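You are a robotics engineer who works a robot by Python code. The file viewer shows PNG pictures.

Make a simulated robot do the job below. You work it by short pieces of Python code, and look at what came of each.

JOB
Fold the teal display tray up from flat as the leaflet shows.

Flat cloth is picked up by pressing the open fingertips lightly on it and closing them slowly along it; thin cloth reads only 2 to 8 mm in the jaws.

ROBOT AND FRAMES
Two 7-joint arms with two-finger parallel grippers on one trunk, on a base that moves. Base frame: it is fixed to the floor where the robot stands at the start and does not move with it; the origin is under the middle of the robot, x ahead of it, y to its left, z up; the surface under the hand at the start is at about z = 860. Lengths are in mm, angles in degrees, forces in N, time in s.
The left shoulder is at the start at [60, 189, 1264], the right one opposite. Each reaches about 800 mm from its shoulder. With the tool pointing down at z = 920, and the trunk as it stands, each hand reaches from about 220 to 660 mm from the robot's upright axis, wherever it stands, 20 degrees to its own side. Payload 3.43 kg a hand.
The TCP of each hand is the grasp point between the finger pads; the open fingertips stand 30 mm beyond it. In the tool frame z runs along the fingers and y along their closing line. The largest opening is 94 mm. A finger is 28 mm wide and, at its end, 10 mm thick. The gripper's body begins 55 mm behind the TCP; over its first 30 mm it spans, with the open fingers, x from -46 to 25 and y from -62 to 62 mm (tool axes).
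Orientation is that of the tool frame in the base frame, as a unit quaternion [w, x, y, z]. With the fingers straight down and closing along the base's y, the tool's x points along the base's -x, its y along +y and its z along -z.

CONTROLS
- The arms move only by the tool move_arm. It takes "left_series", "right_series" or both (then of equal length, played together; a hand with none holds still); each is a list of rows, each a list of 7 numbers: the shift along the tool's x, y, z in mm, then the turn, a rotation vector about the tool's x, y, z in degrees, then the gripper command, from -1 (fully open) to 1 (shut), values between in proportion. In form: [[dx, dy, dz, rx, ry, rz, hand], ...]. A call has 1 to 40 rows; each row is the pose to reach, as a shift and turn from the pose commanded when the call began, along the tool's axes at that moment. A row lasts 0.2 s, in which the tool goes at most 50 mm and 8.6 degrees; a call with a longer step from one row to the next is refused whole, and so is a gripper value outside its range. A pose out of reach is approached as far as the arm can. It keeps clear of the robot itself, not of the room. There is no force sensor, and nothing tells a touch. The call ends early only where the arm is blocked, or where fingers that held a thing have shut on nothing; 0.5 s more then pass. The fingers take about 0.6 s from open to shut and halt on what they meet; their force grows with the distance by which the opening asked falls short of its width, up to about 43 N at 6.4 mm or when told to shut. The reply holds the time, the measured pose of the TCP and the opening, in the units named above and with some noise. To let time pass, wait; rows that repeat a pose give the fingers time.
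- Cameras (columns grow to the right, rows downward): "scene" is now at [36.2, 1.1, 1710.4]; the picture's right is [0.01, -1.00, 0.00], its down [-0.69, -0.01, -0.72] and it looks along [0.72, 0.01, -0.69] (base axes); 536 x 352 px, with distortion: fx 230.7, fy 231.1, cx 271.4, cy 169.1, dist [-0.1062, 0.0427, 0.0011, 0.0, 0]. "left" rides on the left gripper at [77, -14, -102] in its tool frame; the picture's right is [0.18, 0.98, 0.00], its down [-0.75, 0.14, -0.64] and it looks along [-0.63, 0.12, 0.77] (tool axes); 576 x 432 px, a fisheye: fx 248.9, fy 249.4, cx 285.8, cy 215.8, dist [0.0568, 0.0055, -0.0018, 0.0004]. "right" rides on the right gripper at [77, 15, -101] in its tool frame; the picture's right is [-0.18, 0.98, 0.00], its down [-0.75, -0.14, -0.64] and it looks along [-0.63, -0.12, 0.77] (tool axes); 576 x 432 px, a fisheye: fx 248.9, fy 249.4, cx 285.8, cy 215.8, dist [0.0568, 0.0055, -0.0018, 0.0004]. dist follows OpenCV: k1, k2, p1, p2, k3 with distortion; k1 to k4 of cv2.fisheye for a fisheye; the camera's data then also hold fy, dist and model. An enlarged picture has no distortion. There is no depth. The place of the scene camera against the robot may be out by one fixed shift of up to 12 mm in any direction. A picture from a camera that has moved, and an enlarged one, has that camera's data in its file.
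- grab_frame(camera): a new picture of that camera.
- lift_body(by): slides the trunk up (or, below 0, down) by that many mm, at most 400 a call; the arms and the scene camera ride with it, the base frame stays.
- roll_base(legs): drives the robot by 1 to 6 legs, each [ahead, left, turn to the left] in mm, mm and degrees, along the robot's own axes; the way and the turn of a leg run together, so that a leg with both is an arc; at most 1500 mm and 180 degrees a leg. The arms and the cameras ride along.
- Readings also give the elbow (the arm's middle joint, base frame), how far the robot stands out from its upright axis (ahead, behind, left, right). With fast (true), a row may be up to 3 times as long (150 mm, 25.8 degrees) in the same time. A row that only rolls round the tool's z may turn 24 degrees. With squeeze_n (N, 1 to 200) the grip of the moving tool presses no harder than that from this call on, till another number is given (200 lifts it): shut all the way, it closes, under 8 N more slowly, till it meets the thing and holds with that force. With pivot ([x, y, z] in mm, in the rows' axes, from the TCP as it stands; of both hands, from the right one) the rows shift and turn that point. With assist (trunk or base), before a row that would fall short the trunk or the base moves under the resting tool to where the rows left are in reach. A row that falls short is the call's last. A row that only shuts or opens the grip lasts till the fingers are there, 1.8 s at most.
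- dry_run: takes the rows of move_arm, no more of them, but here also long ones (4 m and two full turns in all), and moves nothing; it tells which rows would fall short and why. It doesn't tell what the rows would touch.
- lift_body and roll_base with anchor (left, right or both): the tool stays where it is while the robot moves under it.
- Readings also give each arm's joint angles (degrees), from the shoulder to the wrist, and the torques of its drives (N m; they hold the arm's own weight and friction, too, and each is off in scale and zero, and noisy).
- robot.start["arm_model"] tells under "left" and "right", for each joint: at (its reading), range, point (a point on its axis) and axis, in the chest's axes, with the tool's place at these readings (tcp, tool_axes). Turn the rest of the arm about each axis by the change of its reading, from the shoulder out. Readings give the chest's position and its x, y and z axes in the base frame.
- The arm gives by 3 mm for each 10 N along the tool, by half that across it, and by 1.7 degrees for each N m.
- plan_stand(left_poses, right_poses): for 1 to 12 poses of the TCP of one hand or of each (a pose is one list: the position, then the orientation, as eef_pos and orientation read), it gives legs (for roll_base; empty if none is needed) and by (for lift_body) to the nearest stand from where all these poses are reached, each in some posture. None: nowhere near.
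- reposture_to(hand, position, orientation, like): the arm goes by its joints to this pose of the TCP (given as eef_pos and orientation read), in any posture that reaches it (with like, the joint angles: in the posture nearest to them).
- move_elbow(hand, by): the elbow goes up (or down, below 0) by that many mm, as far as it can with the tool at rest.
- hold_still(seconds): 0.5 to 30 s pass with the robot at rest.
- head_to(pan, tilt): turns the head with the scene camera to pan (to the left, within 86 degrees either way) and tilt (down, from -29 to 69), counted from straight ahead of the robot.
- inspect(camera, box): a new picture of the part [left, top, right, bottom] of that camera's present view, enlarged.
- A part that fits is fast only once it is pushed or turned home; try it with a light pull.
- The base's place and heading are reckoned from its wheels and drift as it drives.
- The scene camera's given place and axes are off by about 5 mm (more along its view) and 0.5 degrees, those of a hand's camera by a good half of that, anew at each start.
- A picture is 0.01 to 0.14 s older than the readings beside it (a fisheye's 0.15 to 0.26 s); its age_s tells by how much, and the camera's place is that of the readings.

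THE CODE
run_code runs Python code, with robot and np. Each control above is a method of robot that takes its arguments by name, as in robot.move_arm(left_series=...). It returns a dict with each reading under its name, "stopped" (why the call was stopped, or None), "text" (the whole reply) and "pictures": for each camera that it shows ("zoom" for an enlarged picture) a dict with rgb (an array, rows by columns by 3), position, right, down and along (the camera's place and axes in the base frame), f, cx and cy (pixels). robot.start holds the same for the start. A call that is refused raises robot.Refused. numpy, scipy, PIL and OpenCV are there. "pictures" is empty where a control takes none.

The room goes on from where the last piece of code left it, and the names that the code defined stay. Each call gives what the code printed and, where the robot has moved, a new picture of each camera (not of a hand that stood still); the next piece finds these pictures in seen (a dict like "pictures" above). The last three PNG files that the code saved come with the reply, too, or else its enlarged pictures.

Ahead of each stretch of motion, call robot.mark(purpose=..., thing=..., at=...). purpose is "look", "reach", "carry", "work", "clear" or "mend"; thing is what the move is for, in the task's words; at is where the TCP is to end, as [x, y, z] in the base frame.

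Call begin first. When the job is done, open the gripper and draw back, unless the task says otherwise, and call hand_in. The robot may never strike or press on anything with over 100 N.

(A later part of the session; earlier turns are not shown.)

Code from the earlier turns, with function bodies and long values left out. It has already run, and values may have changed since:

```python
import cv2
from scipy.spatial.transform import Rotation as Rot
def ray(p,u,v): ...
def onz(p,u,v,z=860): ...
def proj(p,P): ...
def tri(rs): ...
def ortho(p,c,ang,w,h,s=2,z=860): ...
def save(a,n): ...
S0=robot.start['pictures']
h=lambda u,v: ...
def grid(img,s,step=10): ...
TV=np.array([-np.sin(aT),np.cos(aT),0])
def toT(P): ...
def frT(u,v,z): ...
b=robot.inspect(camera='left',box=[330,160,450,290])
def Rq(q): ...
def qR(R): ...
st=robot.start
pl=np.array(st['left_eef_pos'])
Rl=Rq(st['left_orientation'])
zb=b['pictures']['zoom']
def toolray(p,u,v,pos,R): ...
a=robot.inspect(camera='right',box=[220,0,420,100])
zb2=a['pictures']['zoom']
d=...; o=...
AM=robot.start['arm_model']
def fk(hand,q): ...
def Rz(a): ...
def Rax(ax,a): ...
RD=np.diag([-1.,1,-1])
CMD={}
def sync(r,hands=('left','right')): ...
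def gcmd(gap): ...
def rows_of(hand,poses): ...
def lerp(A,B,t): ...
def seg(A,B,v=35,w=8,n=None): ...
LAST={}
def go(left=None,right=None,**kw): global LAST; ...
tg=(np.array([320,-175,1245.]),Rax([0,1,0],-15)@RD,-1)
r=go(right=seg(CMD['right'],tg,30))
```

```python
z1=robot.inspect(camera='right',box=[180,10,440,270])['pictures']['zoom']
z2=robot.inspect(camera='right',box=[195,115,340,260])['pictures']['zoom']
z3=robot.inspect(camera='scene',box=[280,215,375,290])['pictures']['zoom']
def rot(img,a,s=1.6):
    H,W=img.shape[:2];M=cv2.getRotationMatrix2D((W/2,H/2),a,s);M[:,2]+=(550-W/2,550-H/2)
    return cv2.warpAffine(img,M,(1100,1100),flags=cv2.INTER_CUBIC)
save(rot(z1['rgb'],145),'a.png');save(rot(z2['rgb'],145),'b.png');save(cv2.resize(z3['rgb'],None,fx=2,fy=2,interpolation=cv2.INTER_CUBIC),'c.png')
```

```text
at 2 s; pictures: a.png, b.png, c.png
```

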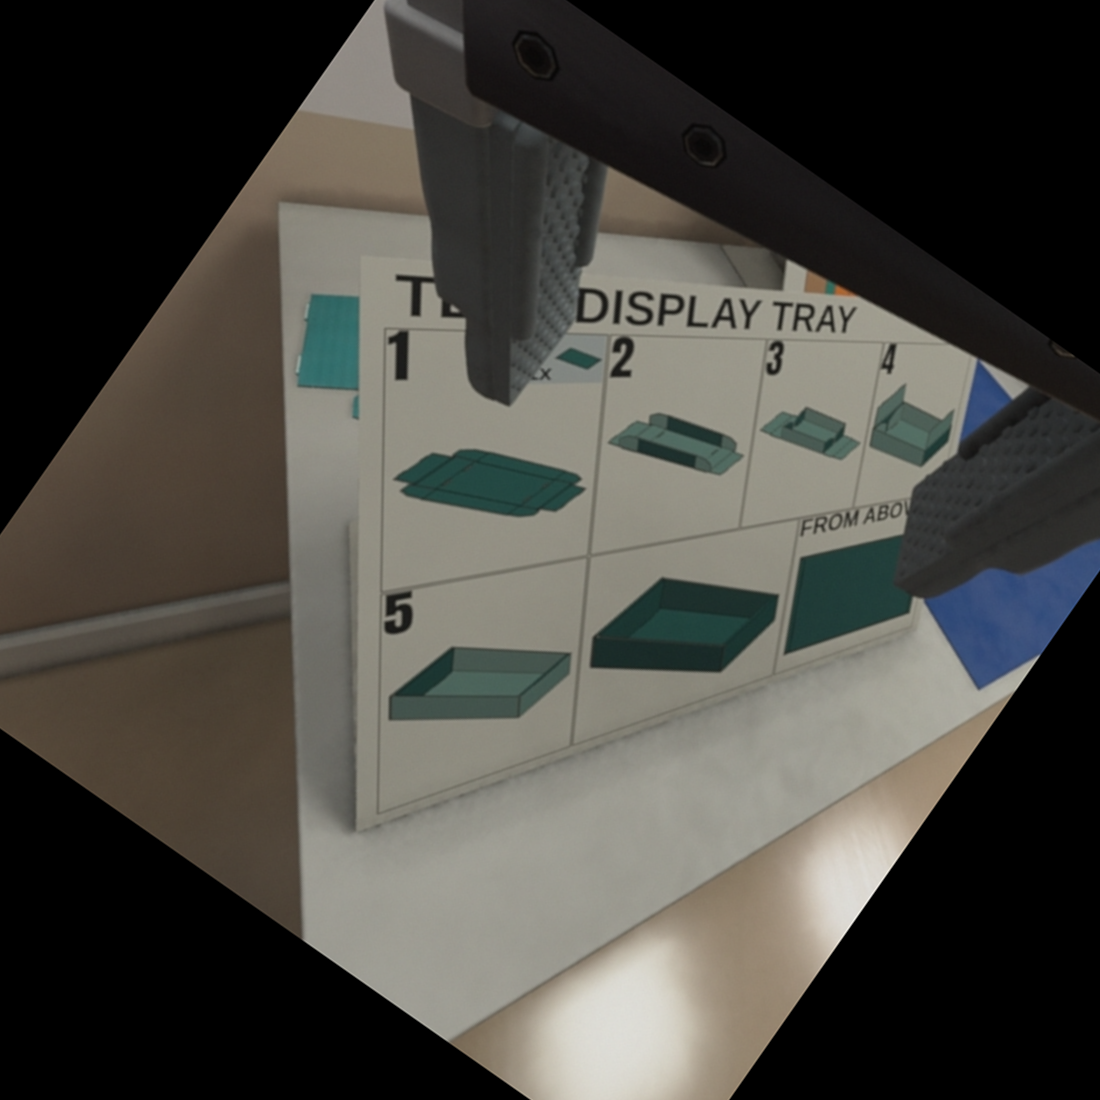

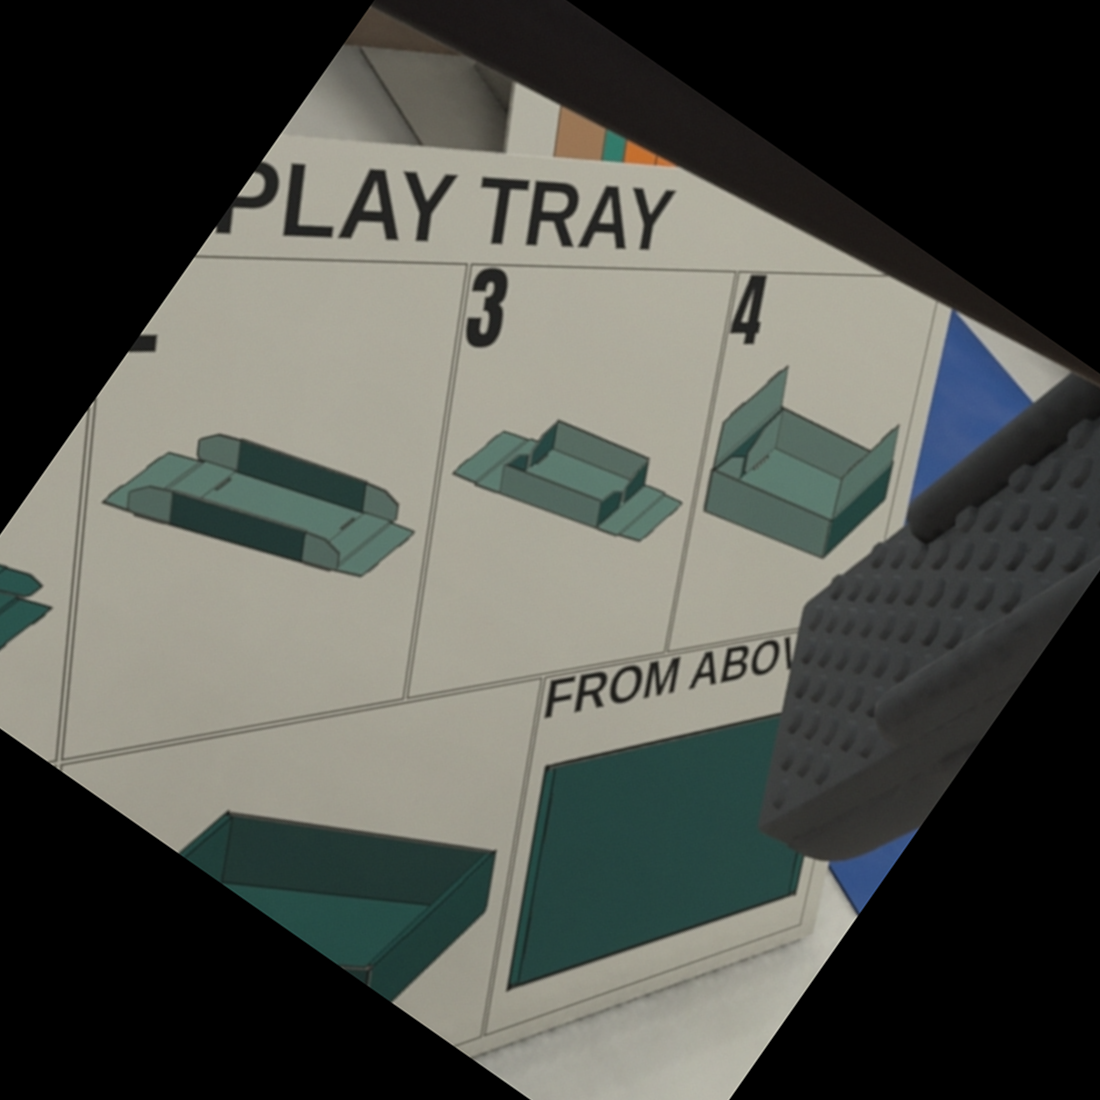

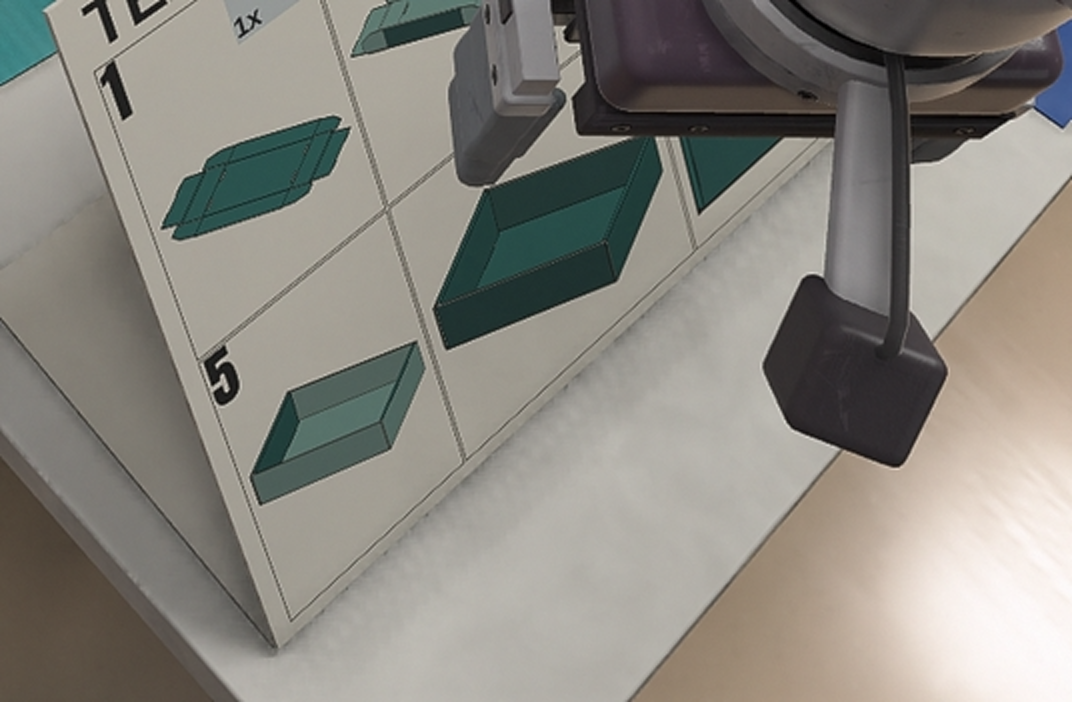

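```python
S1=dict(seen)
P,e=tri([ray(S1['right'],459,159),ray(S1['scene'],275,214)]);print(toT(P),e)
P,e=tri([ray(S1['right'],459,159),ray(S0['right'],488,249)]);print(toT(P),e)
zh=robot.inspect(camera='right',box=[470,115,576,280])['pictures']['zoom']
zh2=robot.inspect(camera='scene',box=[315,160,420,270])['pictures']['zoom']
zh3=robot.inspect(camera='left',box=[0,200,120,432])['pictures']['zoom']
def plane_view(p,c,ex,ey,w,h,s=3):
    W,H=int(w*s),int(h*s)
    U,V=np.meshgrid((np.arange(W)-W/2)/s,(H/2-np.arange(H))/s)
    P=np.array(c,float)+U.reshape(-1,1)*np.array(ex)+V.reshape(-1,1)*np.array(ey)
    q=proj(p,P).astype(np.float32).reshape(H,W,2)
    return cv2.remap(p['rgb'],q[...,0],q[...,1],cv2.INTER_CUBIC)
save(grid(plane_view(zh,pl+Rl@[0,0,-60],Rl[:,0],-Rl[:,2],260,300),3),'a.png')
save(grid(plane_view(zh,pl+Rl@[0,-55,0],Rl[:,0],-Rl[:,2],100,140,6),6),'b.png')
save(cv2.resize(zh2['rgb'],None,fx=2,fy=2,interpolation=cv2.INTER_CUBIC),'c.png')
```

```text
[  14.8  242.  1161.6] [np.float64(13.842359406030239), np.float64(13.842359406030155)]
[  2.5 626.9 883.7] [np.float64(0.550500843327195), np.float64(0.5505008433272034)]
at 2 s; pictures: a.png, b.png, c.png
```

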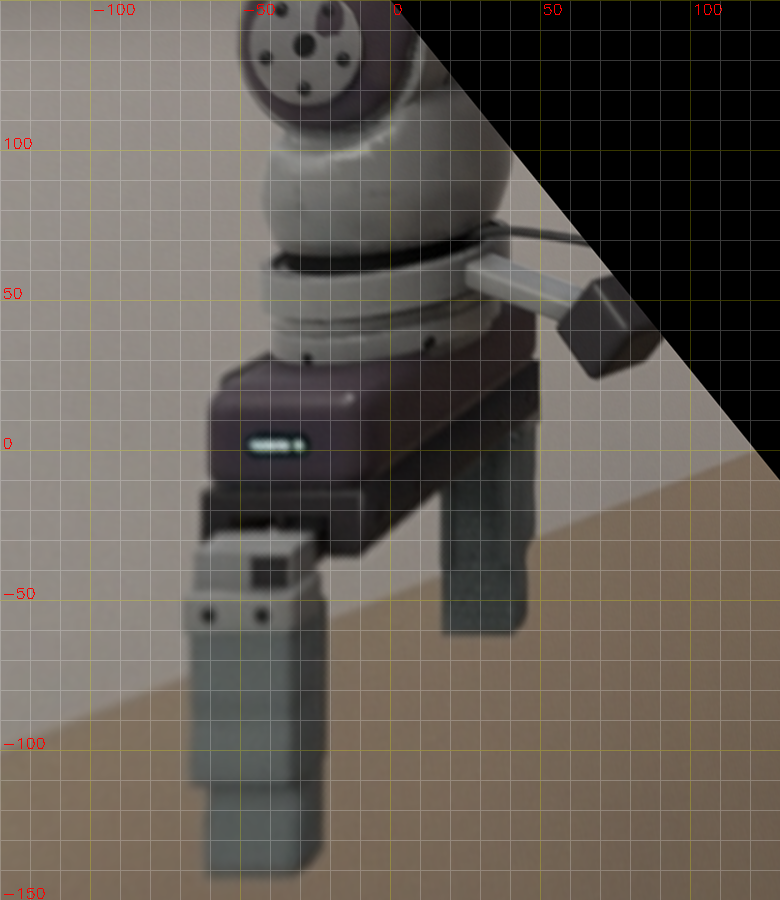

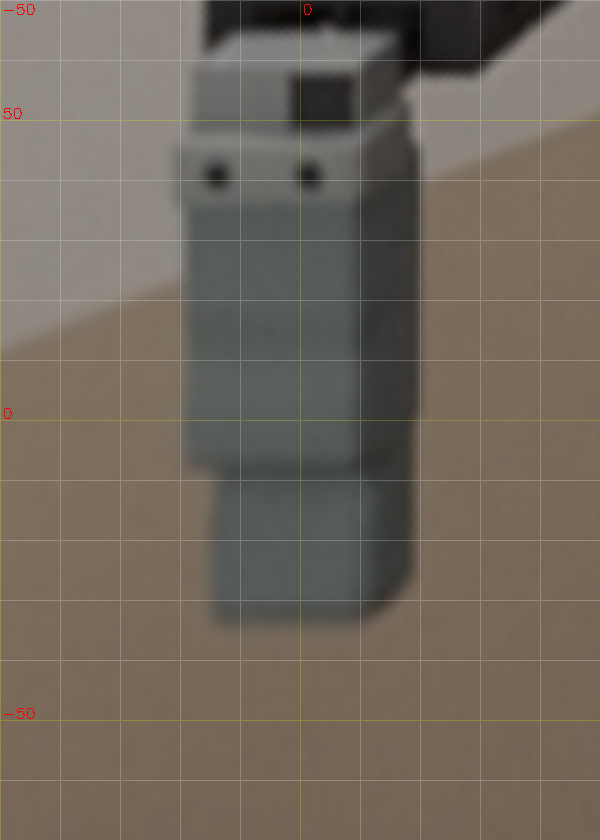

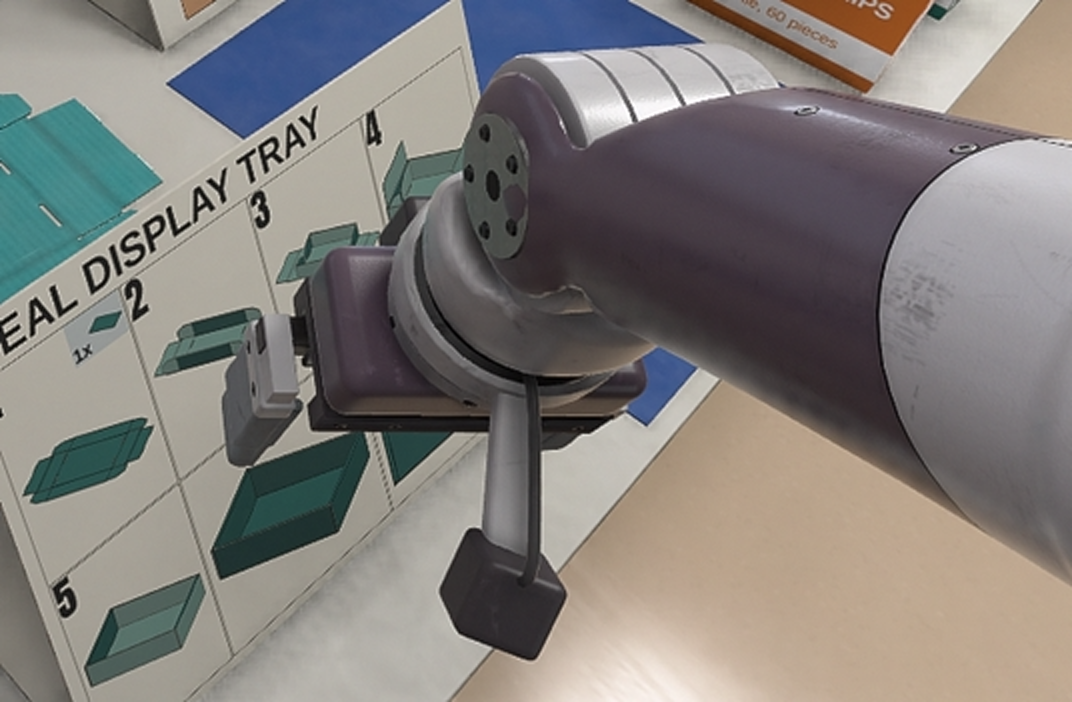

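```python
zz=robot.inspect(camera='left',box=[0,0,220,220])['pictures']['zoom']
print('front foot',toT(onz(zz,459,269,0)),toT(onz(zz,467,268,0)),'rear',toT(onz(zz,561,445,0)))
for z in (100,150,200): print('bar',toT(onz(zz,447,262,z)),toT(onz(zz,558,450,z)))
for z in (0,50,150): print('wheel',onz(zz,433,217,z),onz(zz,560,255,z),onz(zb2,152,290,z))
print('edge',toT(onz(zz,105,0,860)),toT(onz(zz,570,576,860)))
tgt=frT(-282,355,0);print(tgt)
def leg_for(cur,tg):
    th=np.radians(tg[2]-cur[2]);d=Rz(-cur[2])[:2,:2]@(np.array(tg[:2])-cur[:2])
    V=np.array([[np.sin(th),-(1-np.cos(th))],[1-np.cos(th),np.sin(th)]])/th
    return [*np.linalg.solve(V,d),tg[2]-cur[2]]
cur=np.array([-1.7,2.2,-0.1])
lg=leg_for(cur,[*tgt[:2],-23.4]);print(lg)
out=np.array([[227,-110],[185,-185],[120,-215],[227,110],[190,195],[115,222],[-115,222],[-190,195],[-120,-215],[-190,-195]])
for t in np.linspace(0.001,1,11):
    th=np.radians(lg[2]*t);V=np.array([[np.sin(th),-(1-np.cos(th))],[1-np.cos(th),np.sin(th)]])/th
    c=cur[:2]+V@(np.array(lg[:2])*t);Rr=Rz(lg[2]*t)[:2,:2]
    P=np.array([toT([*(c+Rr@p),0])[:2] for p in out])
    print(round(t,1),P[P[:,0].argmax()],P[:,1].max().round(),'Lhand',toT([*(c+Rr@[350,80]),0])[:2],'Rhand',toT([*(c+Rr@[320,-175]),0])[:2])
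```

```text
front foot [42.1 62.4  0. ] [20.5 73.1  0. ] rear [ 42.5 630.6   0. ]
bar [ 44.3  64.2 100. ] [ 45.8 618.5 100. ]
bar [ 35.4  79.  150. ] [ 36.8 607.4 150. ]
bar [ 26.6  93.8 200. ] [ 27.9 596.2 200. ]
wheel [ 210.1 -203.9    0. ] [213.2 147.1   0. ] [ 208.8 -193.2    0. ]
wheel [ 218.6 -186.2   50. ] [221.6 149.8  50. ] [ 209.7 -191.4   50. ]
wheel [ 235.6 -150.8  150. ] [238.3 155.2 150. ] [ 211.6 -187.8  150. ]
edge [ -3.6 127.3 860. ] [ -6.5 615.5 860. ]
[298.5 295.1   0. ]
[np.float64(235.930917543289), np.float64(350.28617182826633), np.float64(-23.299999999999997)]
0.0 [ -1.3 -48.1] 208.0 Lhand [-89.8 251.2] Rhand [80.9 59.4]
0.1 [-10.5 -17.7] 250.0 Lhand [-86.8 285. ] Rhand [76.  86.4]
0.2 [-18.5  13.1] 291.0 Lhand [-82.4 318.7] Rhand [ 72.1 113.6]
0.3 [-25.3  44.2] 333.0 Lhand [-76.7 352.1] Rhand [ 69.4 141. ]
0.4 [-30.8  75.5] 374.0 Lhand [-69.7 385.3] Rhand [ 67.7 168.4]
0.5 [-35.  107.1] 415.0 Lhand [-61.3 418.1] Rhand [ 67.2 195.8]
0.6 [-37.9 138.8] 455.0 Lhand [-51.6 450.6] Rhand [ 67.8 223.3]
0.7 [-39.6 170.5] 495.0 Lhand [-40.5 482.7] Rhand [ 69.5 250.7]
0.8 [-39.9 202.4] 535.0 Lhand [-28.2 514.3] Rhand [ 72.3 278. ]
0.9 [-36.2 320.1] 574.0 Lhand [-14.6 545.4] Rhand [ 76.3 305.2]
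1.0 [-30.5 351.6] 612.0 Lhand [  0.3 575.9] Rhand [ 81.3 332.2]
at 2 s; pictures: 027_zoom.png
```

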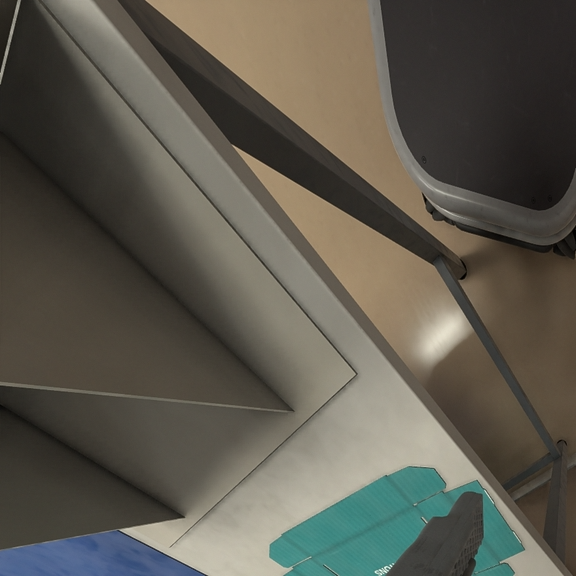

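```python
tg=(np.array([350,70,1067.]),RD,-1)
robot.mark(purpose='reach',thing='teal display tray',at=[647,220,1067])
go(left=seg(CMD['left'],tg,40))
tgt=frT(-272,355,0)
lg=[float(x) for x in leg_for(cur,[*tgt[:2],-24.4])]
r=robot.roll_base(legs=[lg]);print(r['text']);sync(r);LAST=r
```

```text
left [352.0, 70.4, 1067.2] err [2.  0.4 0.2] [0.1 0.  0. ] gap 94.1 q [-22.2, 16.2, 27.4, 114.1, -0.3, 22.2, 22.4] tau [0.38, -8.42, -11.31, -1.79, -0.16, -0.02, 0.01]
right [318.6, -176.6, 1244.9] err [-1.4 -1.6 -0.1] [-0.  -0.3  0. ] gap 94.1 q [-3.7, -18.9, 12.9, 132.8, -1.6, 37.8, 4.7] tau [0.39, -3.44, -4.34, -5.56, 0.07, -0.27, 0.03]
t 3.3 chest [0.1, -0.1, 1265.4]
time_s: 8.1
left_eef_pos: [404.2, 104.7, 1064.9]
left_orientation: [0.0, 0.043, 0.999, 0.0]
left_finger_gap: 94.1
left_joint angles: [-22.1, 16.4, 27.4, 114.0, 0.1, 22.3, 22.0]
left_joint torques: [-0.17, -8.93, -11.12, -1.42, -0.18, -0.1, 0.02]
left_elbow: [285.1, 165.0, 1508.6]
right_eef_pos: [349.8, -137.5, 1245.4]
right_orientation: [0.134, 0.042, 0.99, -0.006]
right_finger_gap: 94.1
right_joint angles: [-3.7, -18.9, 12.9, 132.8, -1.6, 37.8, 4.7]
right_joint torques: [0.31, -3.09, -4.31, -5.99, 0.01, -0.23, 0.04]
right_elbow: [57.3, -129.9, 1580.3]
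trunk travel left (down, up): [-839.0, 151.0]
robot x, y, heading: [51.7, 64.4, -5.0]
stands out: [403.0, 265.0, 274.0, 259.0]
chest position: [48.8, 63.5, 1266.2]
chest axes: [[0.9964, -0.0852, -0.0007], [0.0852, 0.9964, 0.0003], [0.0007, -0.0004, 1.0]]
head pan, tilt: [0.5, 43.5]
stopped in leg 1: the robot was blocked (the scanner: something stands in the base's way); the commanded pose is now the measured one
at 8 s; pictures: scene, right, left
```

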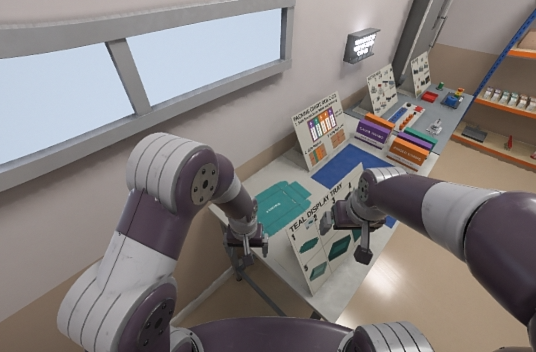

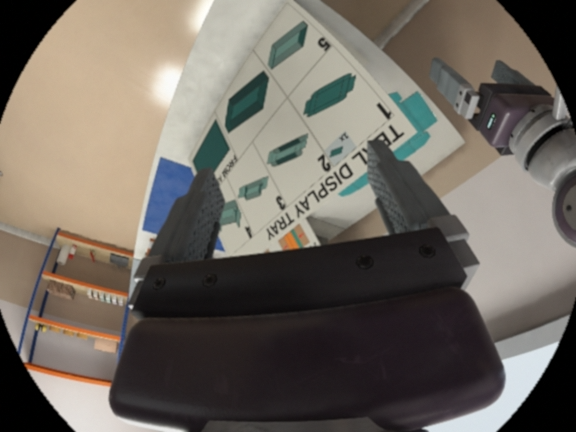

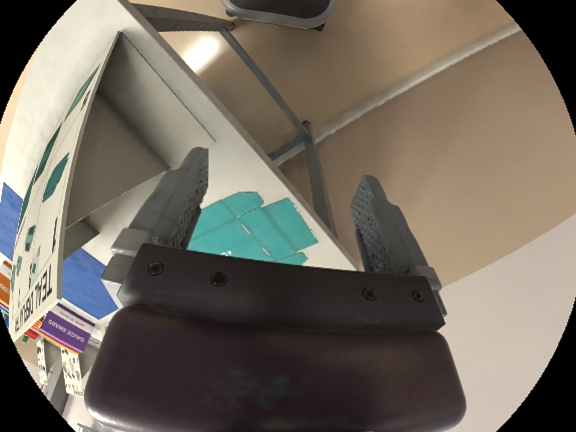

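```python
S2=dict(seen)
zz=robot.inspect(camera='left',box=[170,0,370,150])['pictures']['zoom']
zl2=robot.inspect(camera='left',box=[190,170,330,280])['pictures']['zoom']
print(toT([51.7,64.4,0]))
print('leaflet top',toT(tri([ray(S2['left'],58,309),ray(S1['right'],417,119)])[0]))
```

```text
[-273.4   17.3    0. ]
leaflet top [  22.3  231.4 1111.9]
at 8 s; pictures: 031_zoom.png, 032_zoom.png
```

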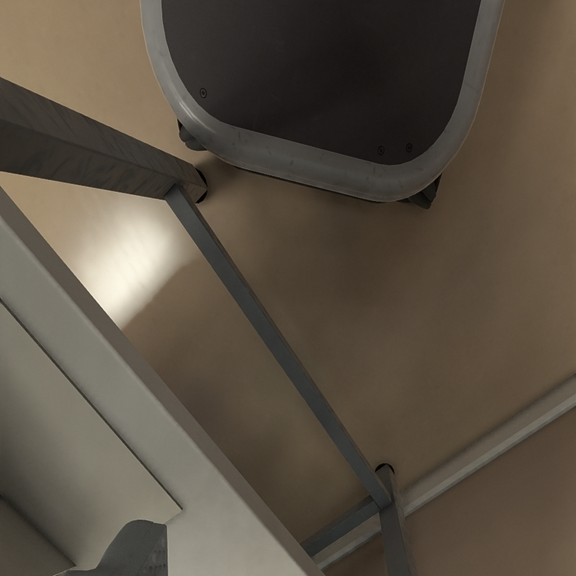

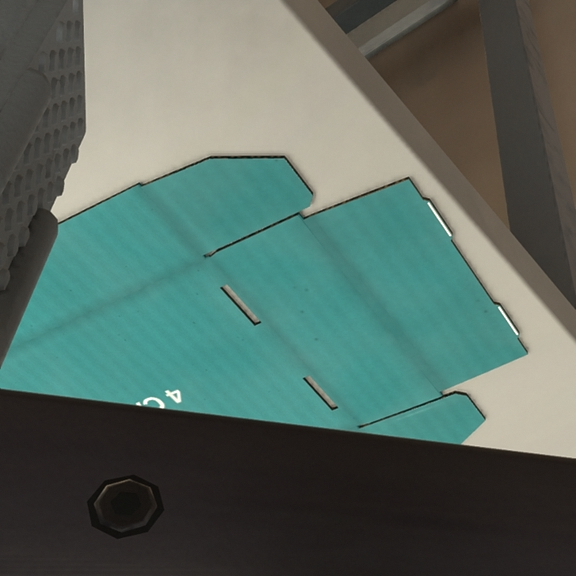

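```python
cur=np.array([51.7,64.4,-5.0])
l1=[-5.,85.,0.]
c2=np.array([*(cur[:2]+Rz(cur[2])[:2,:2]@l1[:2]),cur[2]])
tgt=frT(-282,360,0)
l2=[float(x) for x in leg_for(c2,[*tgt[:2],-28.4])];print(l2,tgt)
robot.mark(purpose='reach',thing='teal display tray',at=[645,193,1066])
r=robot.roll_base(legs=[l1,l2]);print(r['text']);sync(r);LAST=r
```

```text
[196.2652770050377, 215.40401628187698, -23.4] [302.3 298.4   0. ]
time_s: 11.2
left_eef_pos: [639.8, 190.4, 1065.3]
left_orientation: [0.0, 0.248, 0.969, 0.0]
left_finger_gap: 94.1
left_joint angles: [-22.1, 16.4, 27.4, 114.0, 0.1, 22.3, 22.0]
left_joint torques: [0.04, -9.28, -10.92, -1.54, -0.14, -0.1, -0.02]
left_elbow: [552.4, 293.0, 1509.9]
right_eef_pos: [492.6, -10.0, 1244.8]
right_orientation: [0.13, 0.244, 0.96, -0.033]
right_finger_gap: 94.1
right_joint angles: [-3.7, -18.9, 12.9, 132.8, -1.6, 37.8, 4.7]
right_joint torques: [0.09, -3.23, -4.35, -5.74, -0.05, -0.23, 0.06]
right_elbow: [227.3, 117.3, 1577.7]
trunk travel left (down, up): [-839.0, 151.0]
robot x, y, heading: [298.8, 294.6, -28.7]
stands out: [405.0, 264.0, 274.0, 258.0]
chest position: [296.4, 295.5, 1267.6]
chest axes: [[0.8774, -0.4797, -0.0016], [0.4797, 0.8774, -0.0002], [0.0015, -0.0006, 1.0]]
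head pan, tilt: [0.5, 43.5]
at 11 s; pictures: scene, right, left
```

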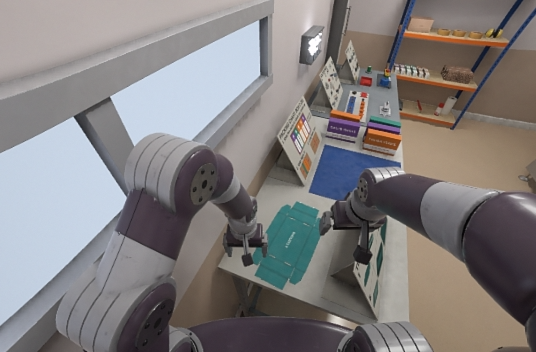

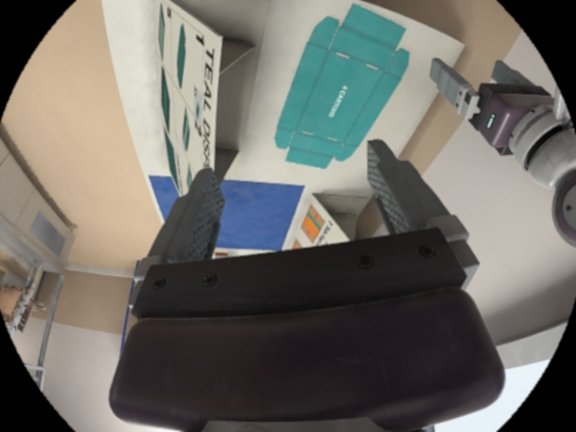

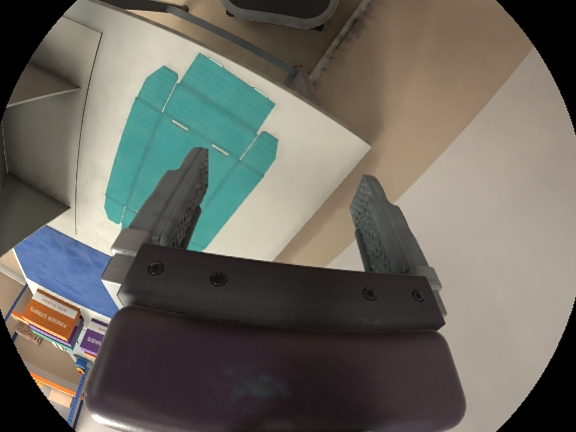

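```python
S3=dict(seen)
def insp(cam,box):
    r=robot.inspect(camera=cam,box=[int(x) for x in box]);p=r['pictures']['zoom'];p['cam']=cam
    if cam!='scene':
        p['tp']=np.array(LAST[cam+'_eef_pos'],float);p['tR']=Rq(LAST[cam+'_orientation'])
    return p
def big(p,n,s=2): save(cv2.resize(p['rgb'],None,fx=s,fy=s,interpolation=cv2.INTER_CUBIC),n)
A_l=insp('left',[95,45,295,245]);A_r=insp('right',[258,0,428,170]);A_s=insp('scene',[240,198,335,293])
big(A_l,'a.png');big(A_r,'b.png');big(A_s,'c.png')
```

```text
at 11 s; pictures: a.png, b.png, c.png
```

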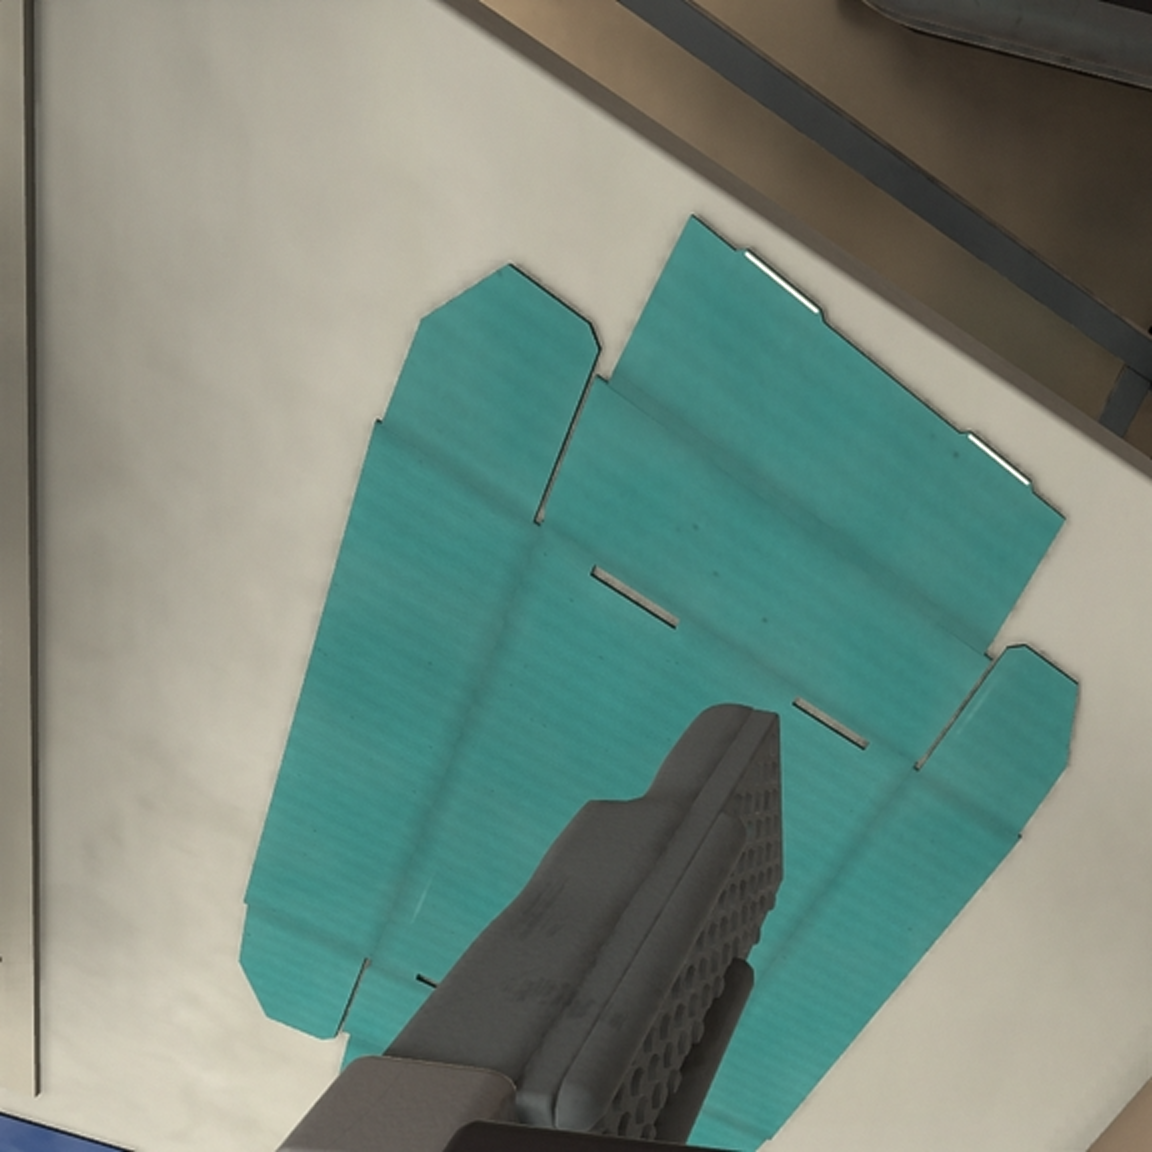

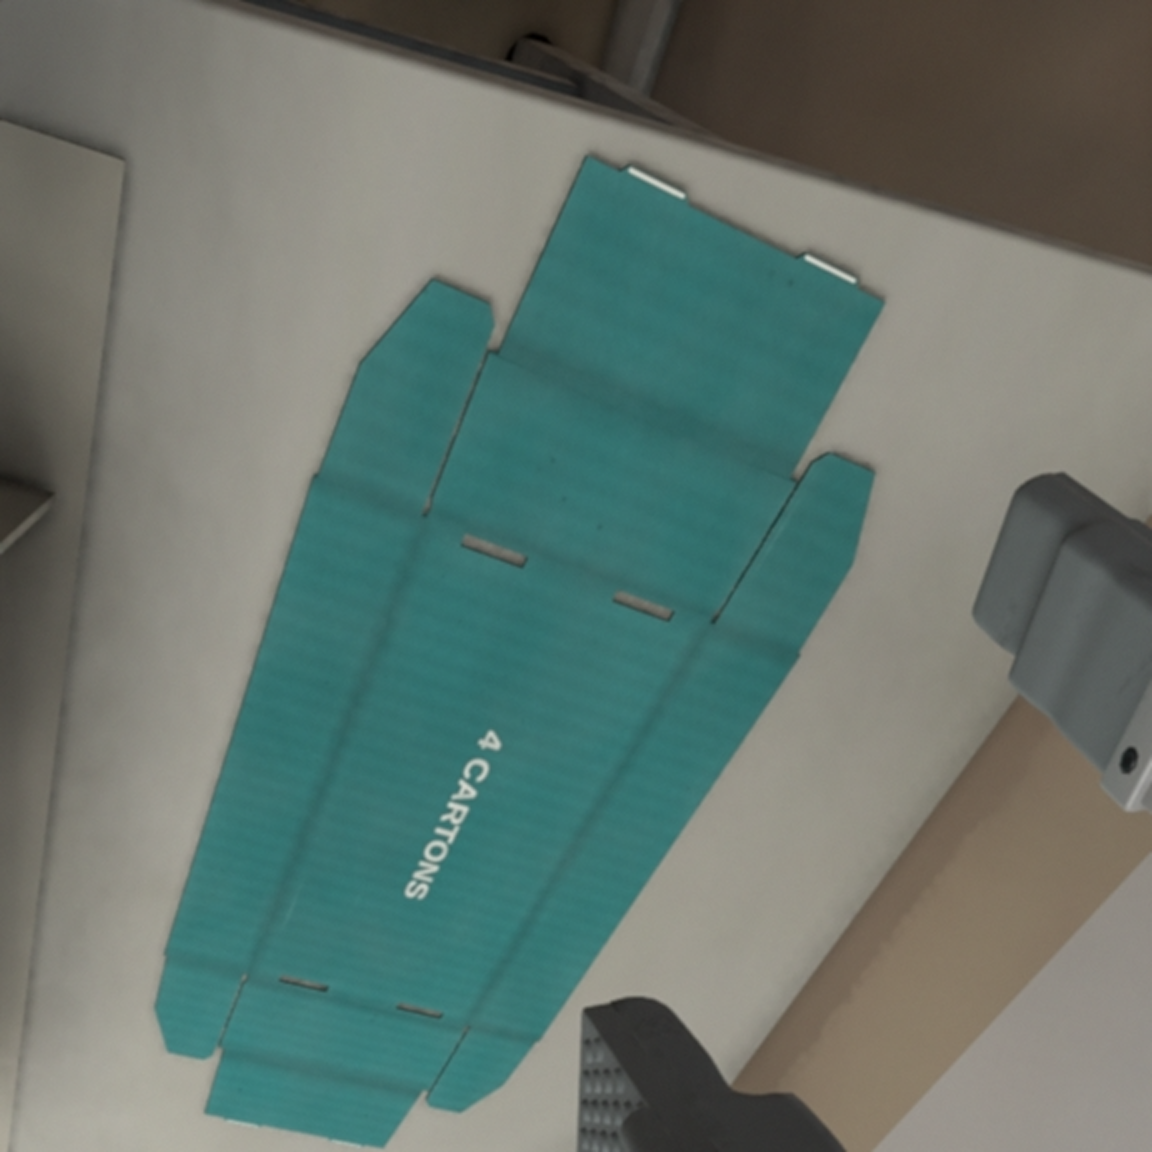

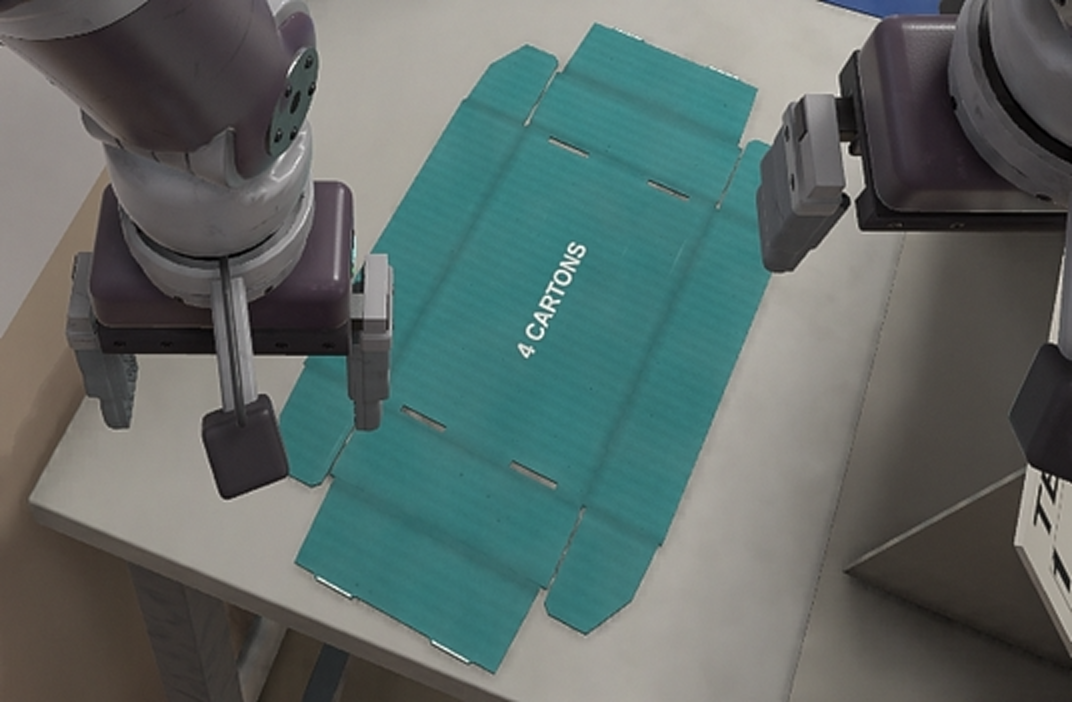

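```python
obs={ # name: left,right,scene
'flapNR':((693,217),(588,156),(495,672)),
'flapNL':((1064,519),(885,300),(296,563)),
'cNR':((539,525),(426,516),(583,505)),
'cNL':((917,770),(714,623),(353,429)),
'cFR':((367,960),(245,975),(718,209)),
'cFL':(None,(467,1026),(526,126)),
'earNR':((510,266),(435,278),(586,633)),
'earNL':((1078,686),(874,472),None),
'wNR':((376,423),(314,475),(662,545)),
'wNL':((1021,838),(799,655),(303,362)),
'wFR':((244,904),(164,958),None),
'wFL':((773,1139),(540,1040),(462,100)),
'flapFR':(None,(205,1113),(758,89)),
'flapFL':(None,(383,1148),(595,23)),
}
for k,o in obs.items():
    cams=(A_l,A_r,A_s)
    s=' '.join(str(onz(c,*h(*uv),862)[:2]) if uv else '   -   ' for c,uv in zip(cams,o))
    t=tri([ray(c,*h(*uv)) for c,uv in zip(cams[:2],o[:2])]) if o[0] else (None,[0])
    print(k,s,t[0],round(t[1][0],1))
print('edge',onz(A_l,*h(440,0)),onz(A_l,*h(1150,478)),'corner',onz(S3['left'],370,147),'plate',onz(A_l,*h(30,0)),onz(A_l,*h(38,1095)))
print('leaflet top',tri([ray(S3['right'],222,37),ray(S3['scene'],353,270)]))
save(grid(ortho(A_l,[702,1],-54.7,440,280,3,862),3),'a.png')
```

```text
flapNR [546.2 116.8] [540.5 117. ] [558.  115.8] [544.  116.5 856.5] 2.3
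flapNL [637.2 178.4] [630.4 178.2] [649.8 178.8] [636.4 179.  854.7] 2.8
cNR [592.6  36.8] [586.8  37.3] [606.   35.2] [590.8  36.  857.9] 2.5
cNL [695.  106.1] [688.3 106. ] [698.7 122.2] [694.1 105.8 857.4] 2.8
cFR [ 702.3 -126.4] [ 695.2 -125.6] [ 717.  -130.1] [ 700.9 -128.2  858.2] 2.9
cFL    -    [796.  -56.5] [821.9 -59.6] None 0
earNR [540.5  68.8] [534.8  69.8] [552.3  67.5] [538.1  68.6 858. ] 2.6
earNL [684.4 166.1] [676.7 165.2]    -    [684.3 166.3 854.3] 3.0
wNR [557.8  12.1] [551.6  13.3] [569.9  10.6] [555.4  11.6 858.3] 2.8
wNL [729.8 129.4] [721.7 128.5] [745.9 129.5] [729.5 129.  855.9] 3.2
wFR [ 667.7 -149.6] [ 661.9 -149.5]    -    [ 666.7 -152.4  857.9] 2.4
wFL [838.8 -30.9] [830.  -31.1] [857.8 -34.1] [838.1 -32.3 858. ] 3.2
flapFR    -    [ 752.  -196.9] [ 776.5 -203.9] None 0
flapFL    -    [ 842.1 -135.6] [ 870.1 -141.4] None 0
edge [496.6  84.8 860. ] [635.  204.3 860. ] corner [729.8 282.8 860. ] plate [469.    0.2 860. ] [ 718.2 -317.8  860. ]
leaflet top (array([ 425.6,   10.5, 1186. ]), [np.float64(3.996631328013056), np.float64(3.996631328013212)])
at 11 s; pictures: a.png
```

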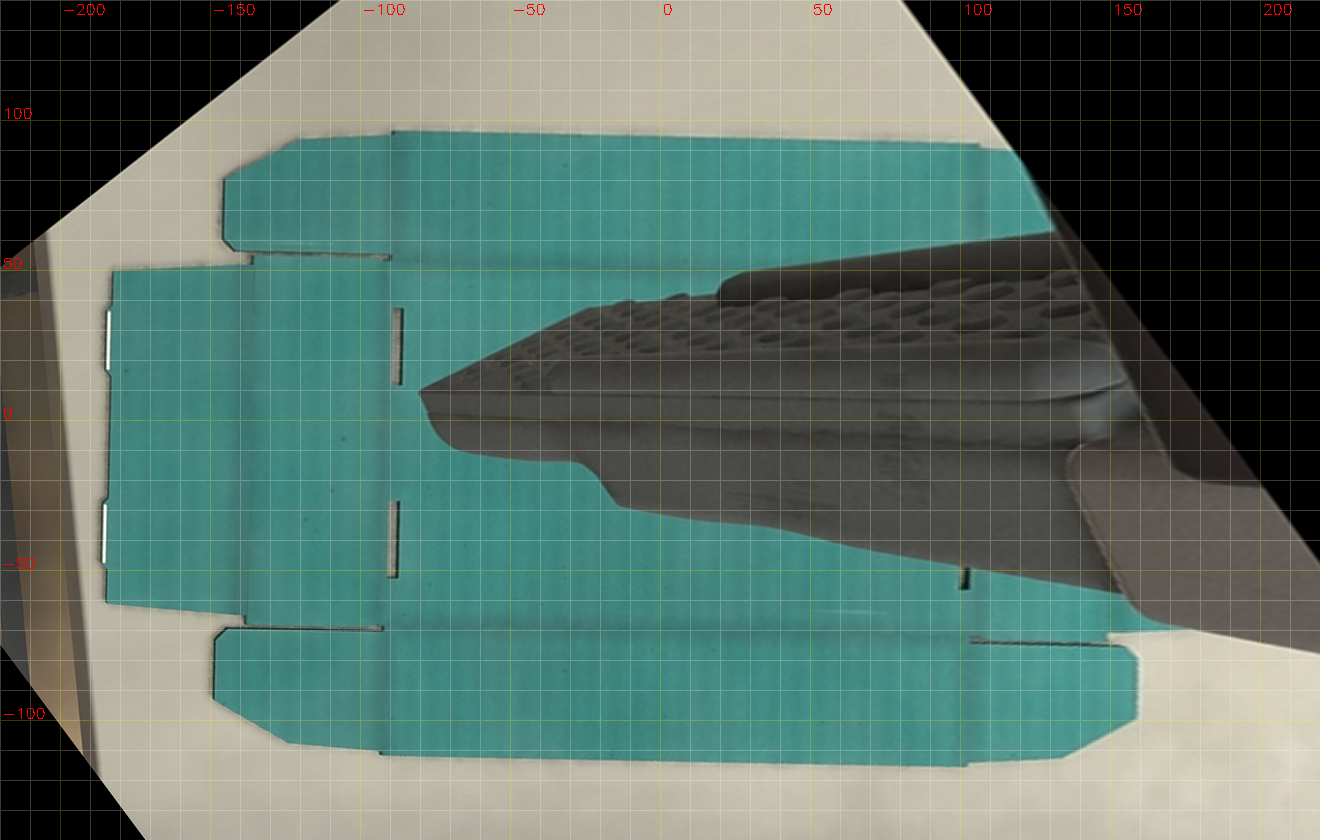

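```python
from scipy.optimize import least_squares
aT=np.radians(-49.4);TU=np.array([np.cos(aT),np.sin(aT),0]);TV=np.array([-np.sin(aT),np.cos(aT),0])
T0=np.array([728,282.,0])-675*TV
ZT=858.0
TR=[696.5,-10.0,-56.0]
def W(a,b,z,tr=None):
    tr=tr or TR;return np.array([tr[0],tr[1],ZT])+Rz(tr[2])@np.array([a,b,z],float)
def toB(P,tr=None):
    tr=tr or TR;return Rz(-tr[2])@(np.array(P,float)-[tr[0],tr[1],ZT])
def pose(a,b,z,psi,gap,side=0,ta=0,tb=0,tr=None):
    """fingertip point at (a,b,z); side=+-1: pad edge of that finger; ta/tb: lean of the hand's top towards +a/+b"""
    tr=tr or TR
    R=Rz(tr[2])@Rax([0,1,0],ta)@Rax([1,0,0],-tb)@Rz(psi)@RD
    return (W(a,b,z,tr)-R@np.array([-3,side*gap/2,30.]),R,gcmd(gap))
def chest(): return np.array(LAST['chest position'],float),np.array(LAST['chest axes'],float).T
def ik(hand,P,q0=None):
    cp,cR=chest();q0=np.array(LAST[hand+'_joint angles'] if q0 is None else q0,float)
    p=cR.T@(P[0]-cp);R=cR.T@P[1];rg=np.array(AM[hand]['range'],float)
    def f(q):
        t,Rr,_=fk(hand,q);return np.r_[t-p,3*Rot.from_matrix(R.T@Rr).as_rotvec(degrees=True),0.02*(q[2]-25)]
    s=least_squares(f,np.clip(q0,rg[:,0]+.1,rg[:,1]-.1),bounds=(rg[:,0],rg[:,1]))
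    return s.x,np.linalg.norm(s.fun[:6]),[cp+cR@x for x in fk(hand,s.x)[2]]
def spheres(hand,P,J):
    S=[]
    for (i,j,r) in ((1,2,62),(2,3,58),(3,4,52),(4,5,46)):
        for t in np.linspace(0,1,8): S.append([*(J[i]+(J[j]-J[i])*t),r])
    p,R,g=P;gap=(1-g)*47
    for z in np.linspace(-205,-120,5): S.append([*(p+R@[0,0,z]),46])
    for x in (-30,9):
        for y in np.linspace(-46,46,5): S.append([*(p+R@[x,y,-73]),21])
    S.append([*(p+R@[86,-15 if hand=='left' else 15,-112]),26])
    for sy in (-1,1):
        for z in (-45,-25,-5,15): S.append([*(p+R@[-3,sy*(gap/2+7),z]),15])
    return np.array(S)
LF=np.array([frT(u,105+(242-105)*t-0.05*u,860+320*t) for u in np.linspace(10,430,22) for t in np.linspace(0,1,17)]+[frT(u,285+(225-285)*t-0.05*u,860+300*t) for u in (105,330) for t in np.linspace(0,1,15)])
def check(L_,R__,tag=''):
    ql,el,Jl=ik('left',L_);qr,er,Jr=ik('right',R__)
    a=spheres('left',L_,Jl);b=spheres('right',R__,Jr)
    d=(np.linalg.norm(a[:,None,:3]-b[None,:,:3],axis=2)-a[:,None,3]-b[None,:,3])
    lf=min((np.linalg.norm(s[:,None,:3]-LF[None],axis=2)-s[:,None,3]).min() for s in (a,b))
    wl=min(690-((s[:,:3]-T0)@TV+s[:,3]).max() for s in (a,b))
    print(tag,'arms %.0f'%d.min(),tuple(map(int,np.unravel_index(d.argmin(),d.shape))),'leaflet %.0f wall %.0f'%(lf,wl),'L',ql.round(),round(el),'R',qr.round(),round(er))
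print(toT(W(0,0,0)),toT([425.6,10.5,1186]),toT([469,0,0]),toT([718,-318,0]),toT([298.8,294.6,0]))
c=W(0,0,0)-42*TU+20*TV
for tr in (TR,[c[0],c[1],-56],[c[0],c[1],-78]):
    print(tr)
    hold=pose(38,0,2,90,80,tr=tr)
    check(pose(-85,107,0,0,60,1,tb=2,tr=tr),hold,'wallL0')
    check(pose(-85,42,25,0,60,1,tb=2,tr=tr),hold,'wallL1')
    check(pose(-85,-107,0,0,60,-1,tb=-2,tr=tr),hold,'wallR0')
    check(pose(-85,-42,25,0,60,-1,tb=-2,tr=tr),hold,'wallR1')
    check(pose(-196,0,0,90,40,1,ta=-3,tr=tr),hold,'near0')
    check(pose(-196,0,0,-90,40,-1,ta=-3,tr=tr),hold,'near0b')
    check(pose(-100,0,30,-90,40,-1,ta=-3,tr=tr),pose(65,0,2,90,30,tr=tr),'near1')
    check(pose(-60,0,2,0,60,tr=tr),pose(196,0,0,90,40,-1,ta=3,tr=tr),'far0')
    check(pose(-60,0,2,0,60,tr=tr),pose(140,85,8,90,0,tr=tr),'farEarL')
    check(pose(-60,0,2,0,60,tr=tr),pose(140,-95,8,90,0,tr=tr),'farEarR')
```

```text
[201.2 461.1 858. ] [   9.3  268.7 1186. ] [ 45.6 294.8   0. ] [449.1 276.9   0. ] [-288.9  357.3    0. ]
[696.5, -10.0, -56.0]
wallL0 arms 9 (37, 41) leaflet 99 wall 71 L [-20.  59.  25.  75.   5.  21. -12.] 0 R [-11.  65.  25.  57.   0.  34. -52.] 0
wallL1 arms 14 (38, 46) leaflet 99 wall 75 L [-29.  54.  25.  79.   5.  22.  -3.] 0 R [-11.  65.  25.  57.   0.  34. -52.] 0
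wallR0 arms -24 (23, 15) leaflet 63 wall 75 L [-43.  60.  25.  71.  -5.  25.  20.] 0 R [-11.  65.  25.  57.   0.  34. -52.] 0
wallR1 arms 7 (27, 22) leaflet 99 wall 75 L [-35.  54.  25.  78.  -5.  23.  12.] 0 R [-11.  65.  25.  57.   0.  34. -52.] 0
near0 arms 34 (23, 15) leaflet 99 wall 75 L [-34.  53.  25. 102.   8.  -3.  89.] 0 R [-11.  65.  25.  57.   0.  34. -52.] 0
near0b arms 42 (23, 15) leaflet 99 wall 75 L [ -33.   49.   33.   97. -164.    1.   79.] 0 R [-11.  65.  25.  57.   0.  34. -52.] 0
near1 arms 26 (41, 46) leaflet 85 wall 75 L [-31.  53.  25.  81.  -1.  19. -85.] 0 R [ -9.  68.  25.  47.   0.  39. -53.] 0
far0 arms 51 (29, 21) leaflet 2 wall 75 L [-32.  61.  25.  68.  -0.  26.   4.] 0 R [ -2. 102. -12.  31.   2.  55. -61.] 26
farEarL arms -8 (28, 21) leaflet 19 wall 75 L [-32.  61.  25.  68.  -0.  26.   4.] 0 R [-11. 103. -12.  27.   0.  55. -51.] 29
farEarR arms 87 (37, 41) leaflet 10 wall 75 L [-32.  61.  25.  68.  -0.  26.   4.] 0 R [  4.  71.  25.  39.   0.  45. -67.] 0
[np.float64(684.3529090215319), np.float64(34.90487925338201), -56]
wallL0 arms 9 (37, 41) leaflet 112 wall 51 L [-17.  55.  25.  87.   9.  13. -18.] 0 R [-16.  62.  25.  65.  -0.  28. -47.] 0
wallL1 arms 14 (38, 46) leaflet 112 wall 75 L [-27.  51.  25.  91.   9.  13.  -9.] 0 R [-16.  62.  25.  65.  -0.  28. -47.] 0
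wallR0 arms -29 (23, 15) leaflet 81 wall 75 L [-43.  56.  25.  85.  -8.  15.  23.] 0 R [-16.  62.  25.  65.  -0.  28. -47.] 0
wallR1 arms 1 (23, 15) leaflet 112 wall 75 L [-33.  51.  25.  91.  -8.  14.  14.] 0 R [-16.  62.  25.  65.  -0.  28. -47.] 0
near0 arms 30 (21, 15) leaflet 112 wall 75 L [-32.  52.  25. 112.   1. -12.  93.] 0 R [-16.  62.  25.  65.  -0.  28. -47.] 0
near0b arms 35 (21, 15) leaflet 112 wall 72 L [-30.  52.  25. 112.   1. -12. -88.] 0 R [-16.  62.  25.  65.  -0.  28. -47.] 0
near1 arms 26 (41, 46) leaflet 105 wall 75 L [-30.  49.  25.  93.  -1.  10. -87.] 0 R [-14.  64.  25.  58.   0.  33. -49.] 0
far0 arms 57 (27, 15) leaflet 16 wall 75 L [-30.  57.  25.  82.  -0.  17.   3.] 0 R [ -6.  99. -12.  38.   2.  55. -58.] 10
farEarL arms 0 (28, 20) leaflet 32 wall 75 L [-30.  57.  25.  82.  -0.  17.   3.] 0 R [-15. 100. -12.  33.   0.  55. -47.] 15
farEarR arms 87 (37, 41) leaflet 56 wall 75 L [-30.  57.  25.  82.  -0.  17.   3.] 0 R [  1.  65.  25.  55.   0.  35. -63.] 0
[np.float64(684.3529090215319), np.float64(34.90487925338201), -78]
wallL0 arms 9 (37, 41) leaflet 114 wall 30 L [-15.  59.  25.  75.   4.  23. -39.] 0 R [-15.  60.  25.  70.  -0.  25. -26.] 0
wallL1 arms 14 (38, 46) leaflet 114 wall 75 L [-22.  52.  25.  87.   6.  17. -33.] 0 R [-15.  60.  25.  70.  -0.  25. -26.] 0
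wallR0 arms -1 (23, 15) leaflet 114 wall 75 L [-38.  54.  25.  94. -16.   7.   4.] 0 R [-15.  60.  25.  70.  -0.  25. -26.] 0
wallR1 arms 14 (39, 46) leaflet 114 wall 75 L [-28.  51.  25.  92.  -9.  12. -13.] 0 R [-15.  60.  25.  70.  -0.  25. -26.] 0
near0 arms 85 (42, 46) leaflet 114 wall 55 L [-18.  52.  25. 108. -11.  -8.  69.] 0 R [-15.  60.  25.  70.  -0.  25. -26.] 0
near0b arms 86 (41, 46) leaflet 114 wall 10 L [ -17.   52.   25.  108.  -12.   -8. -110.] 0 R [-15.  60.  25.  70.  -0.  25. -26.] 0
near1 arms 26 (41, 46) leaflet 110 wall 56 L [ -25.   50.   25.   91.    6.   12. -121.] 0 R [-12.  62.  25.  65.   0.  28. -29.] 0
far0 arms 110 (23, 15) leaflet 42 wall 75 L [-27.  57.  25.  81.  -0.  18. -23.] 0 R [ -0.  75.  25.  32.   3.  50. -42.] 0
farEarL arms 53 (28, 21) leaflet 25 wall 75 L [-27.  57.  25.  81.  -0.  18. -23.] 0 R [ -9.  98. -12.  38.   0.  55. -31.] 4
farEarR arms 87 (37, 41) leaflet 41 wall 75 L [-27.  57.  25.  81.  -0.  18. -23.] 0 R [  3.  57.  25.  77.   0.  21. -44.] 0
at 11 s; pictures: none, as the robot has not moved
```

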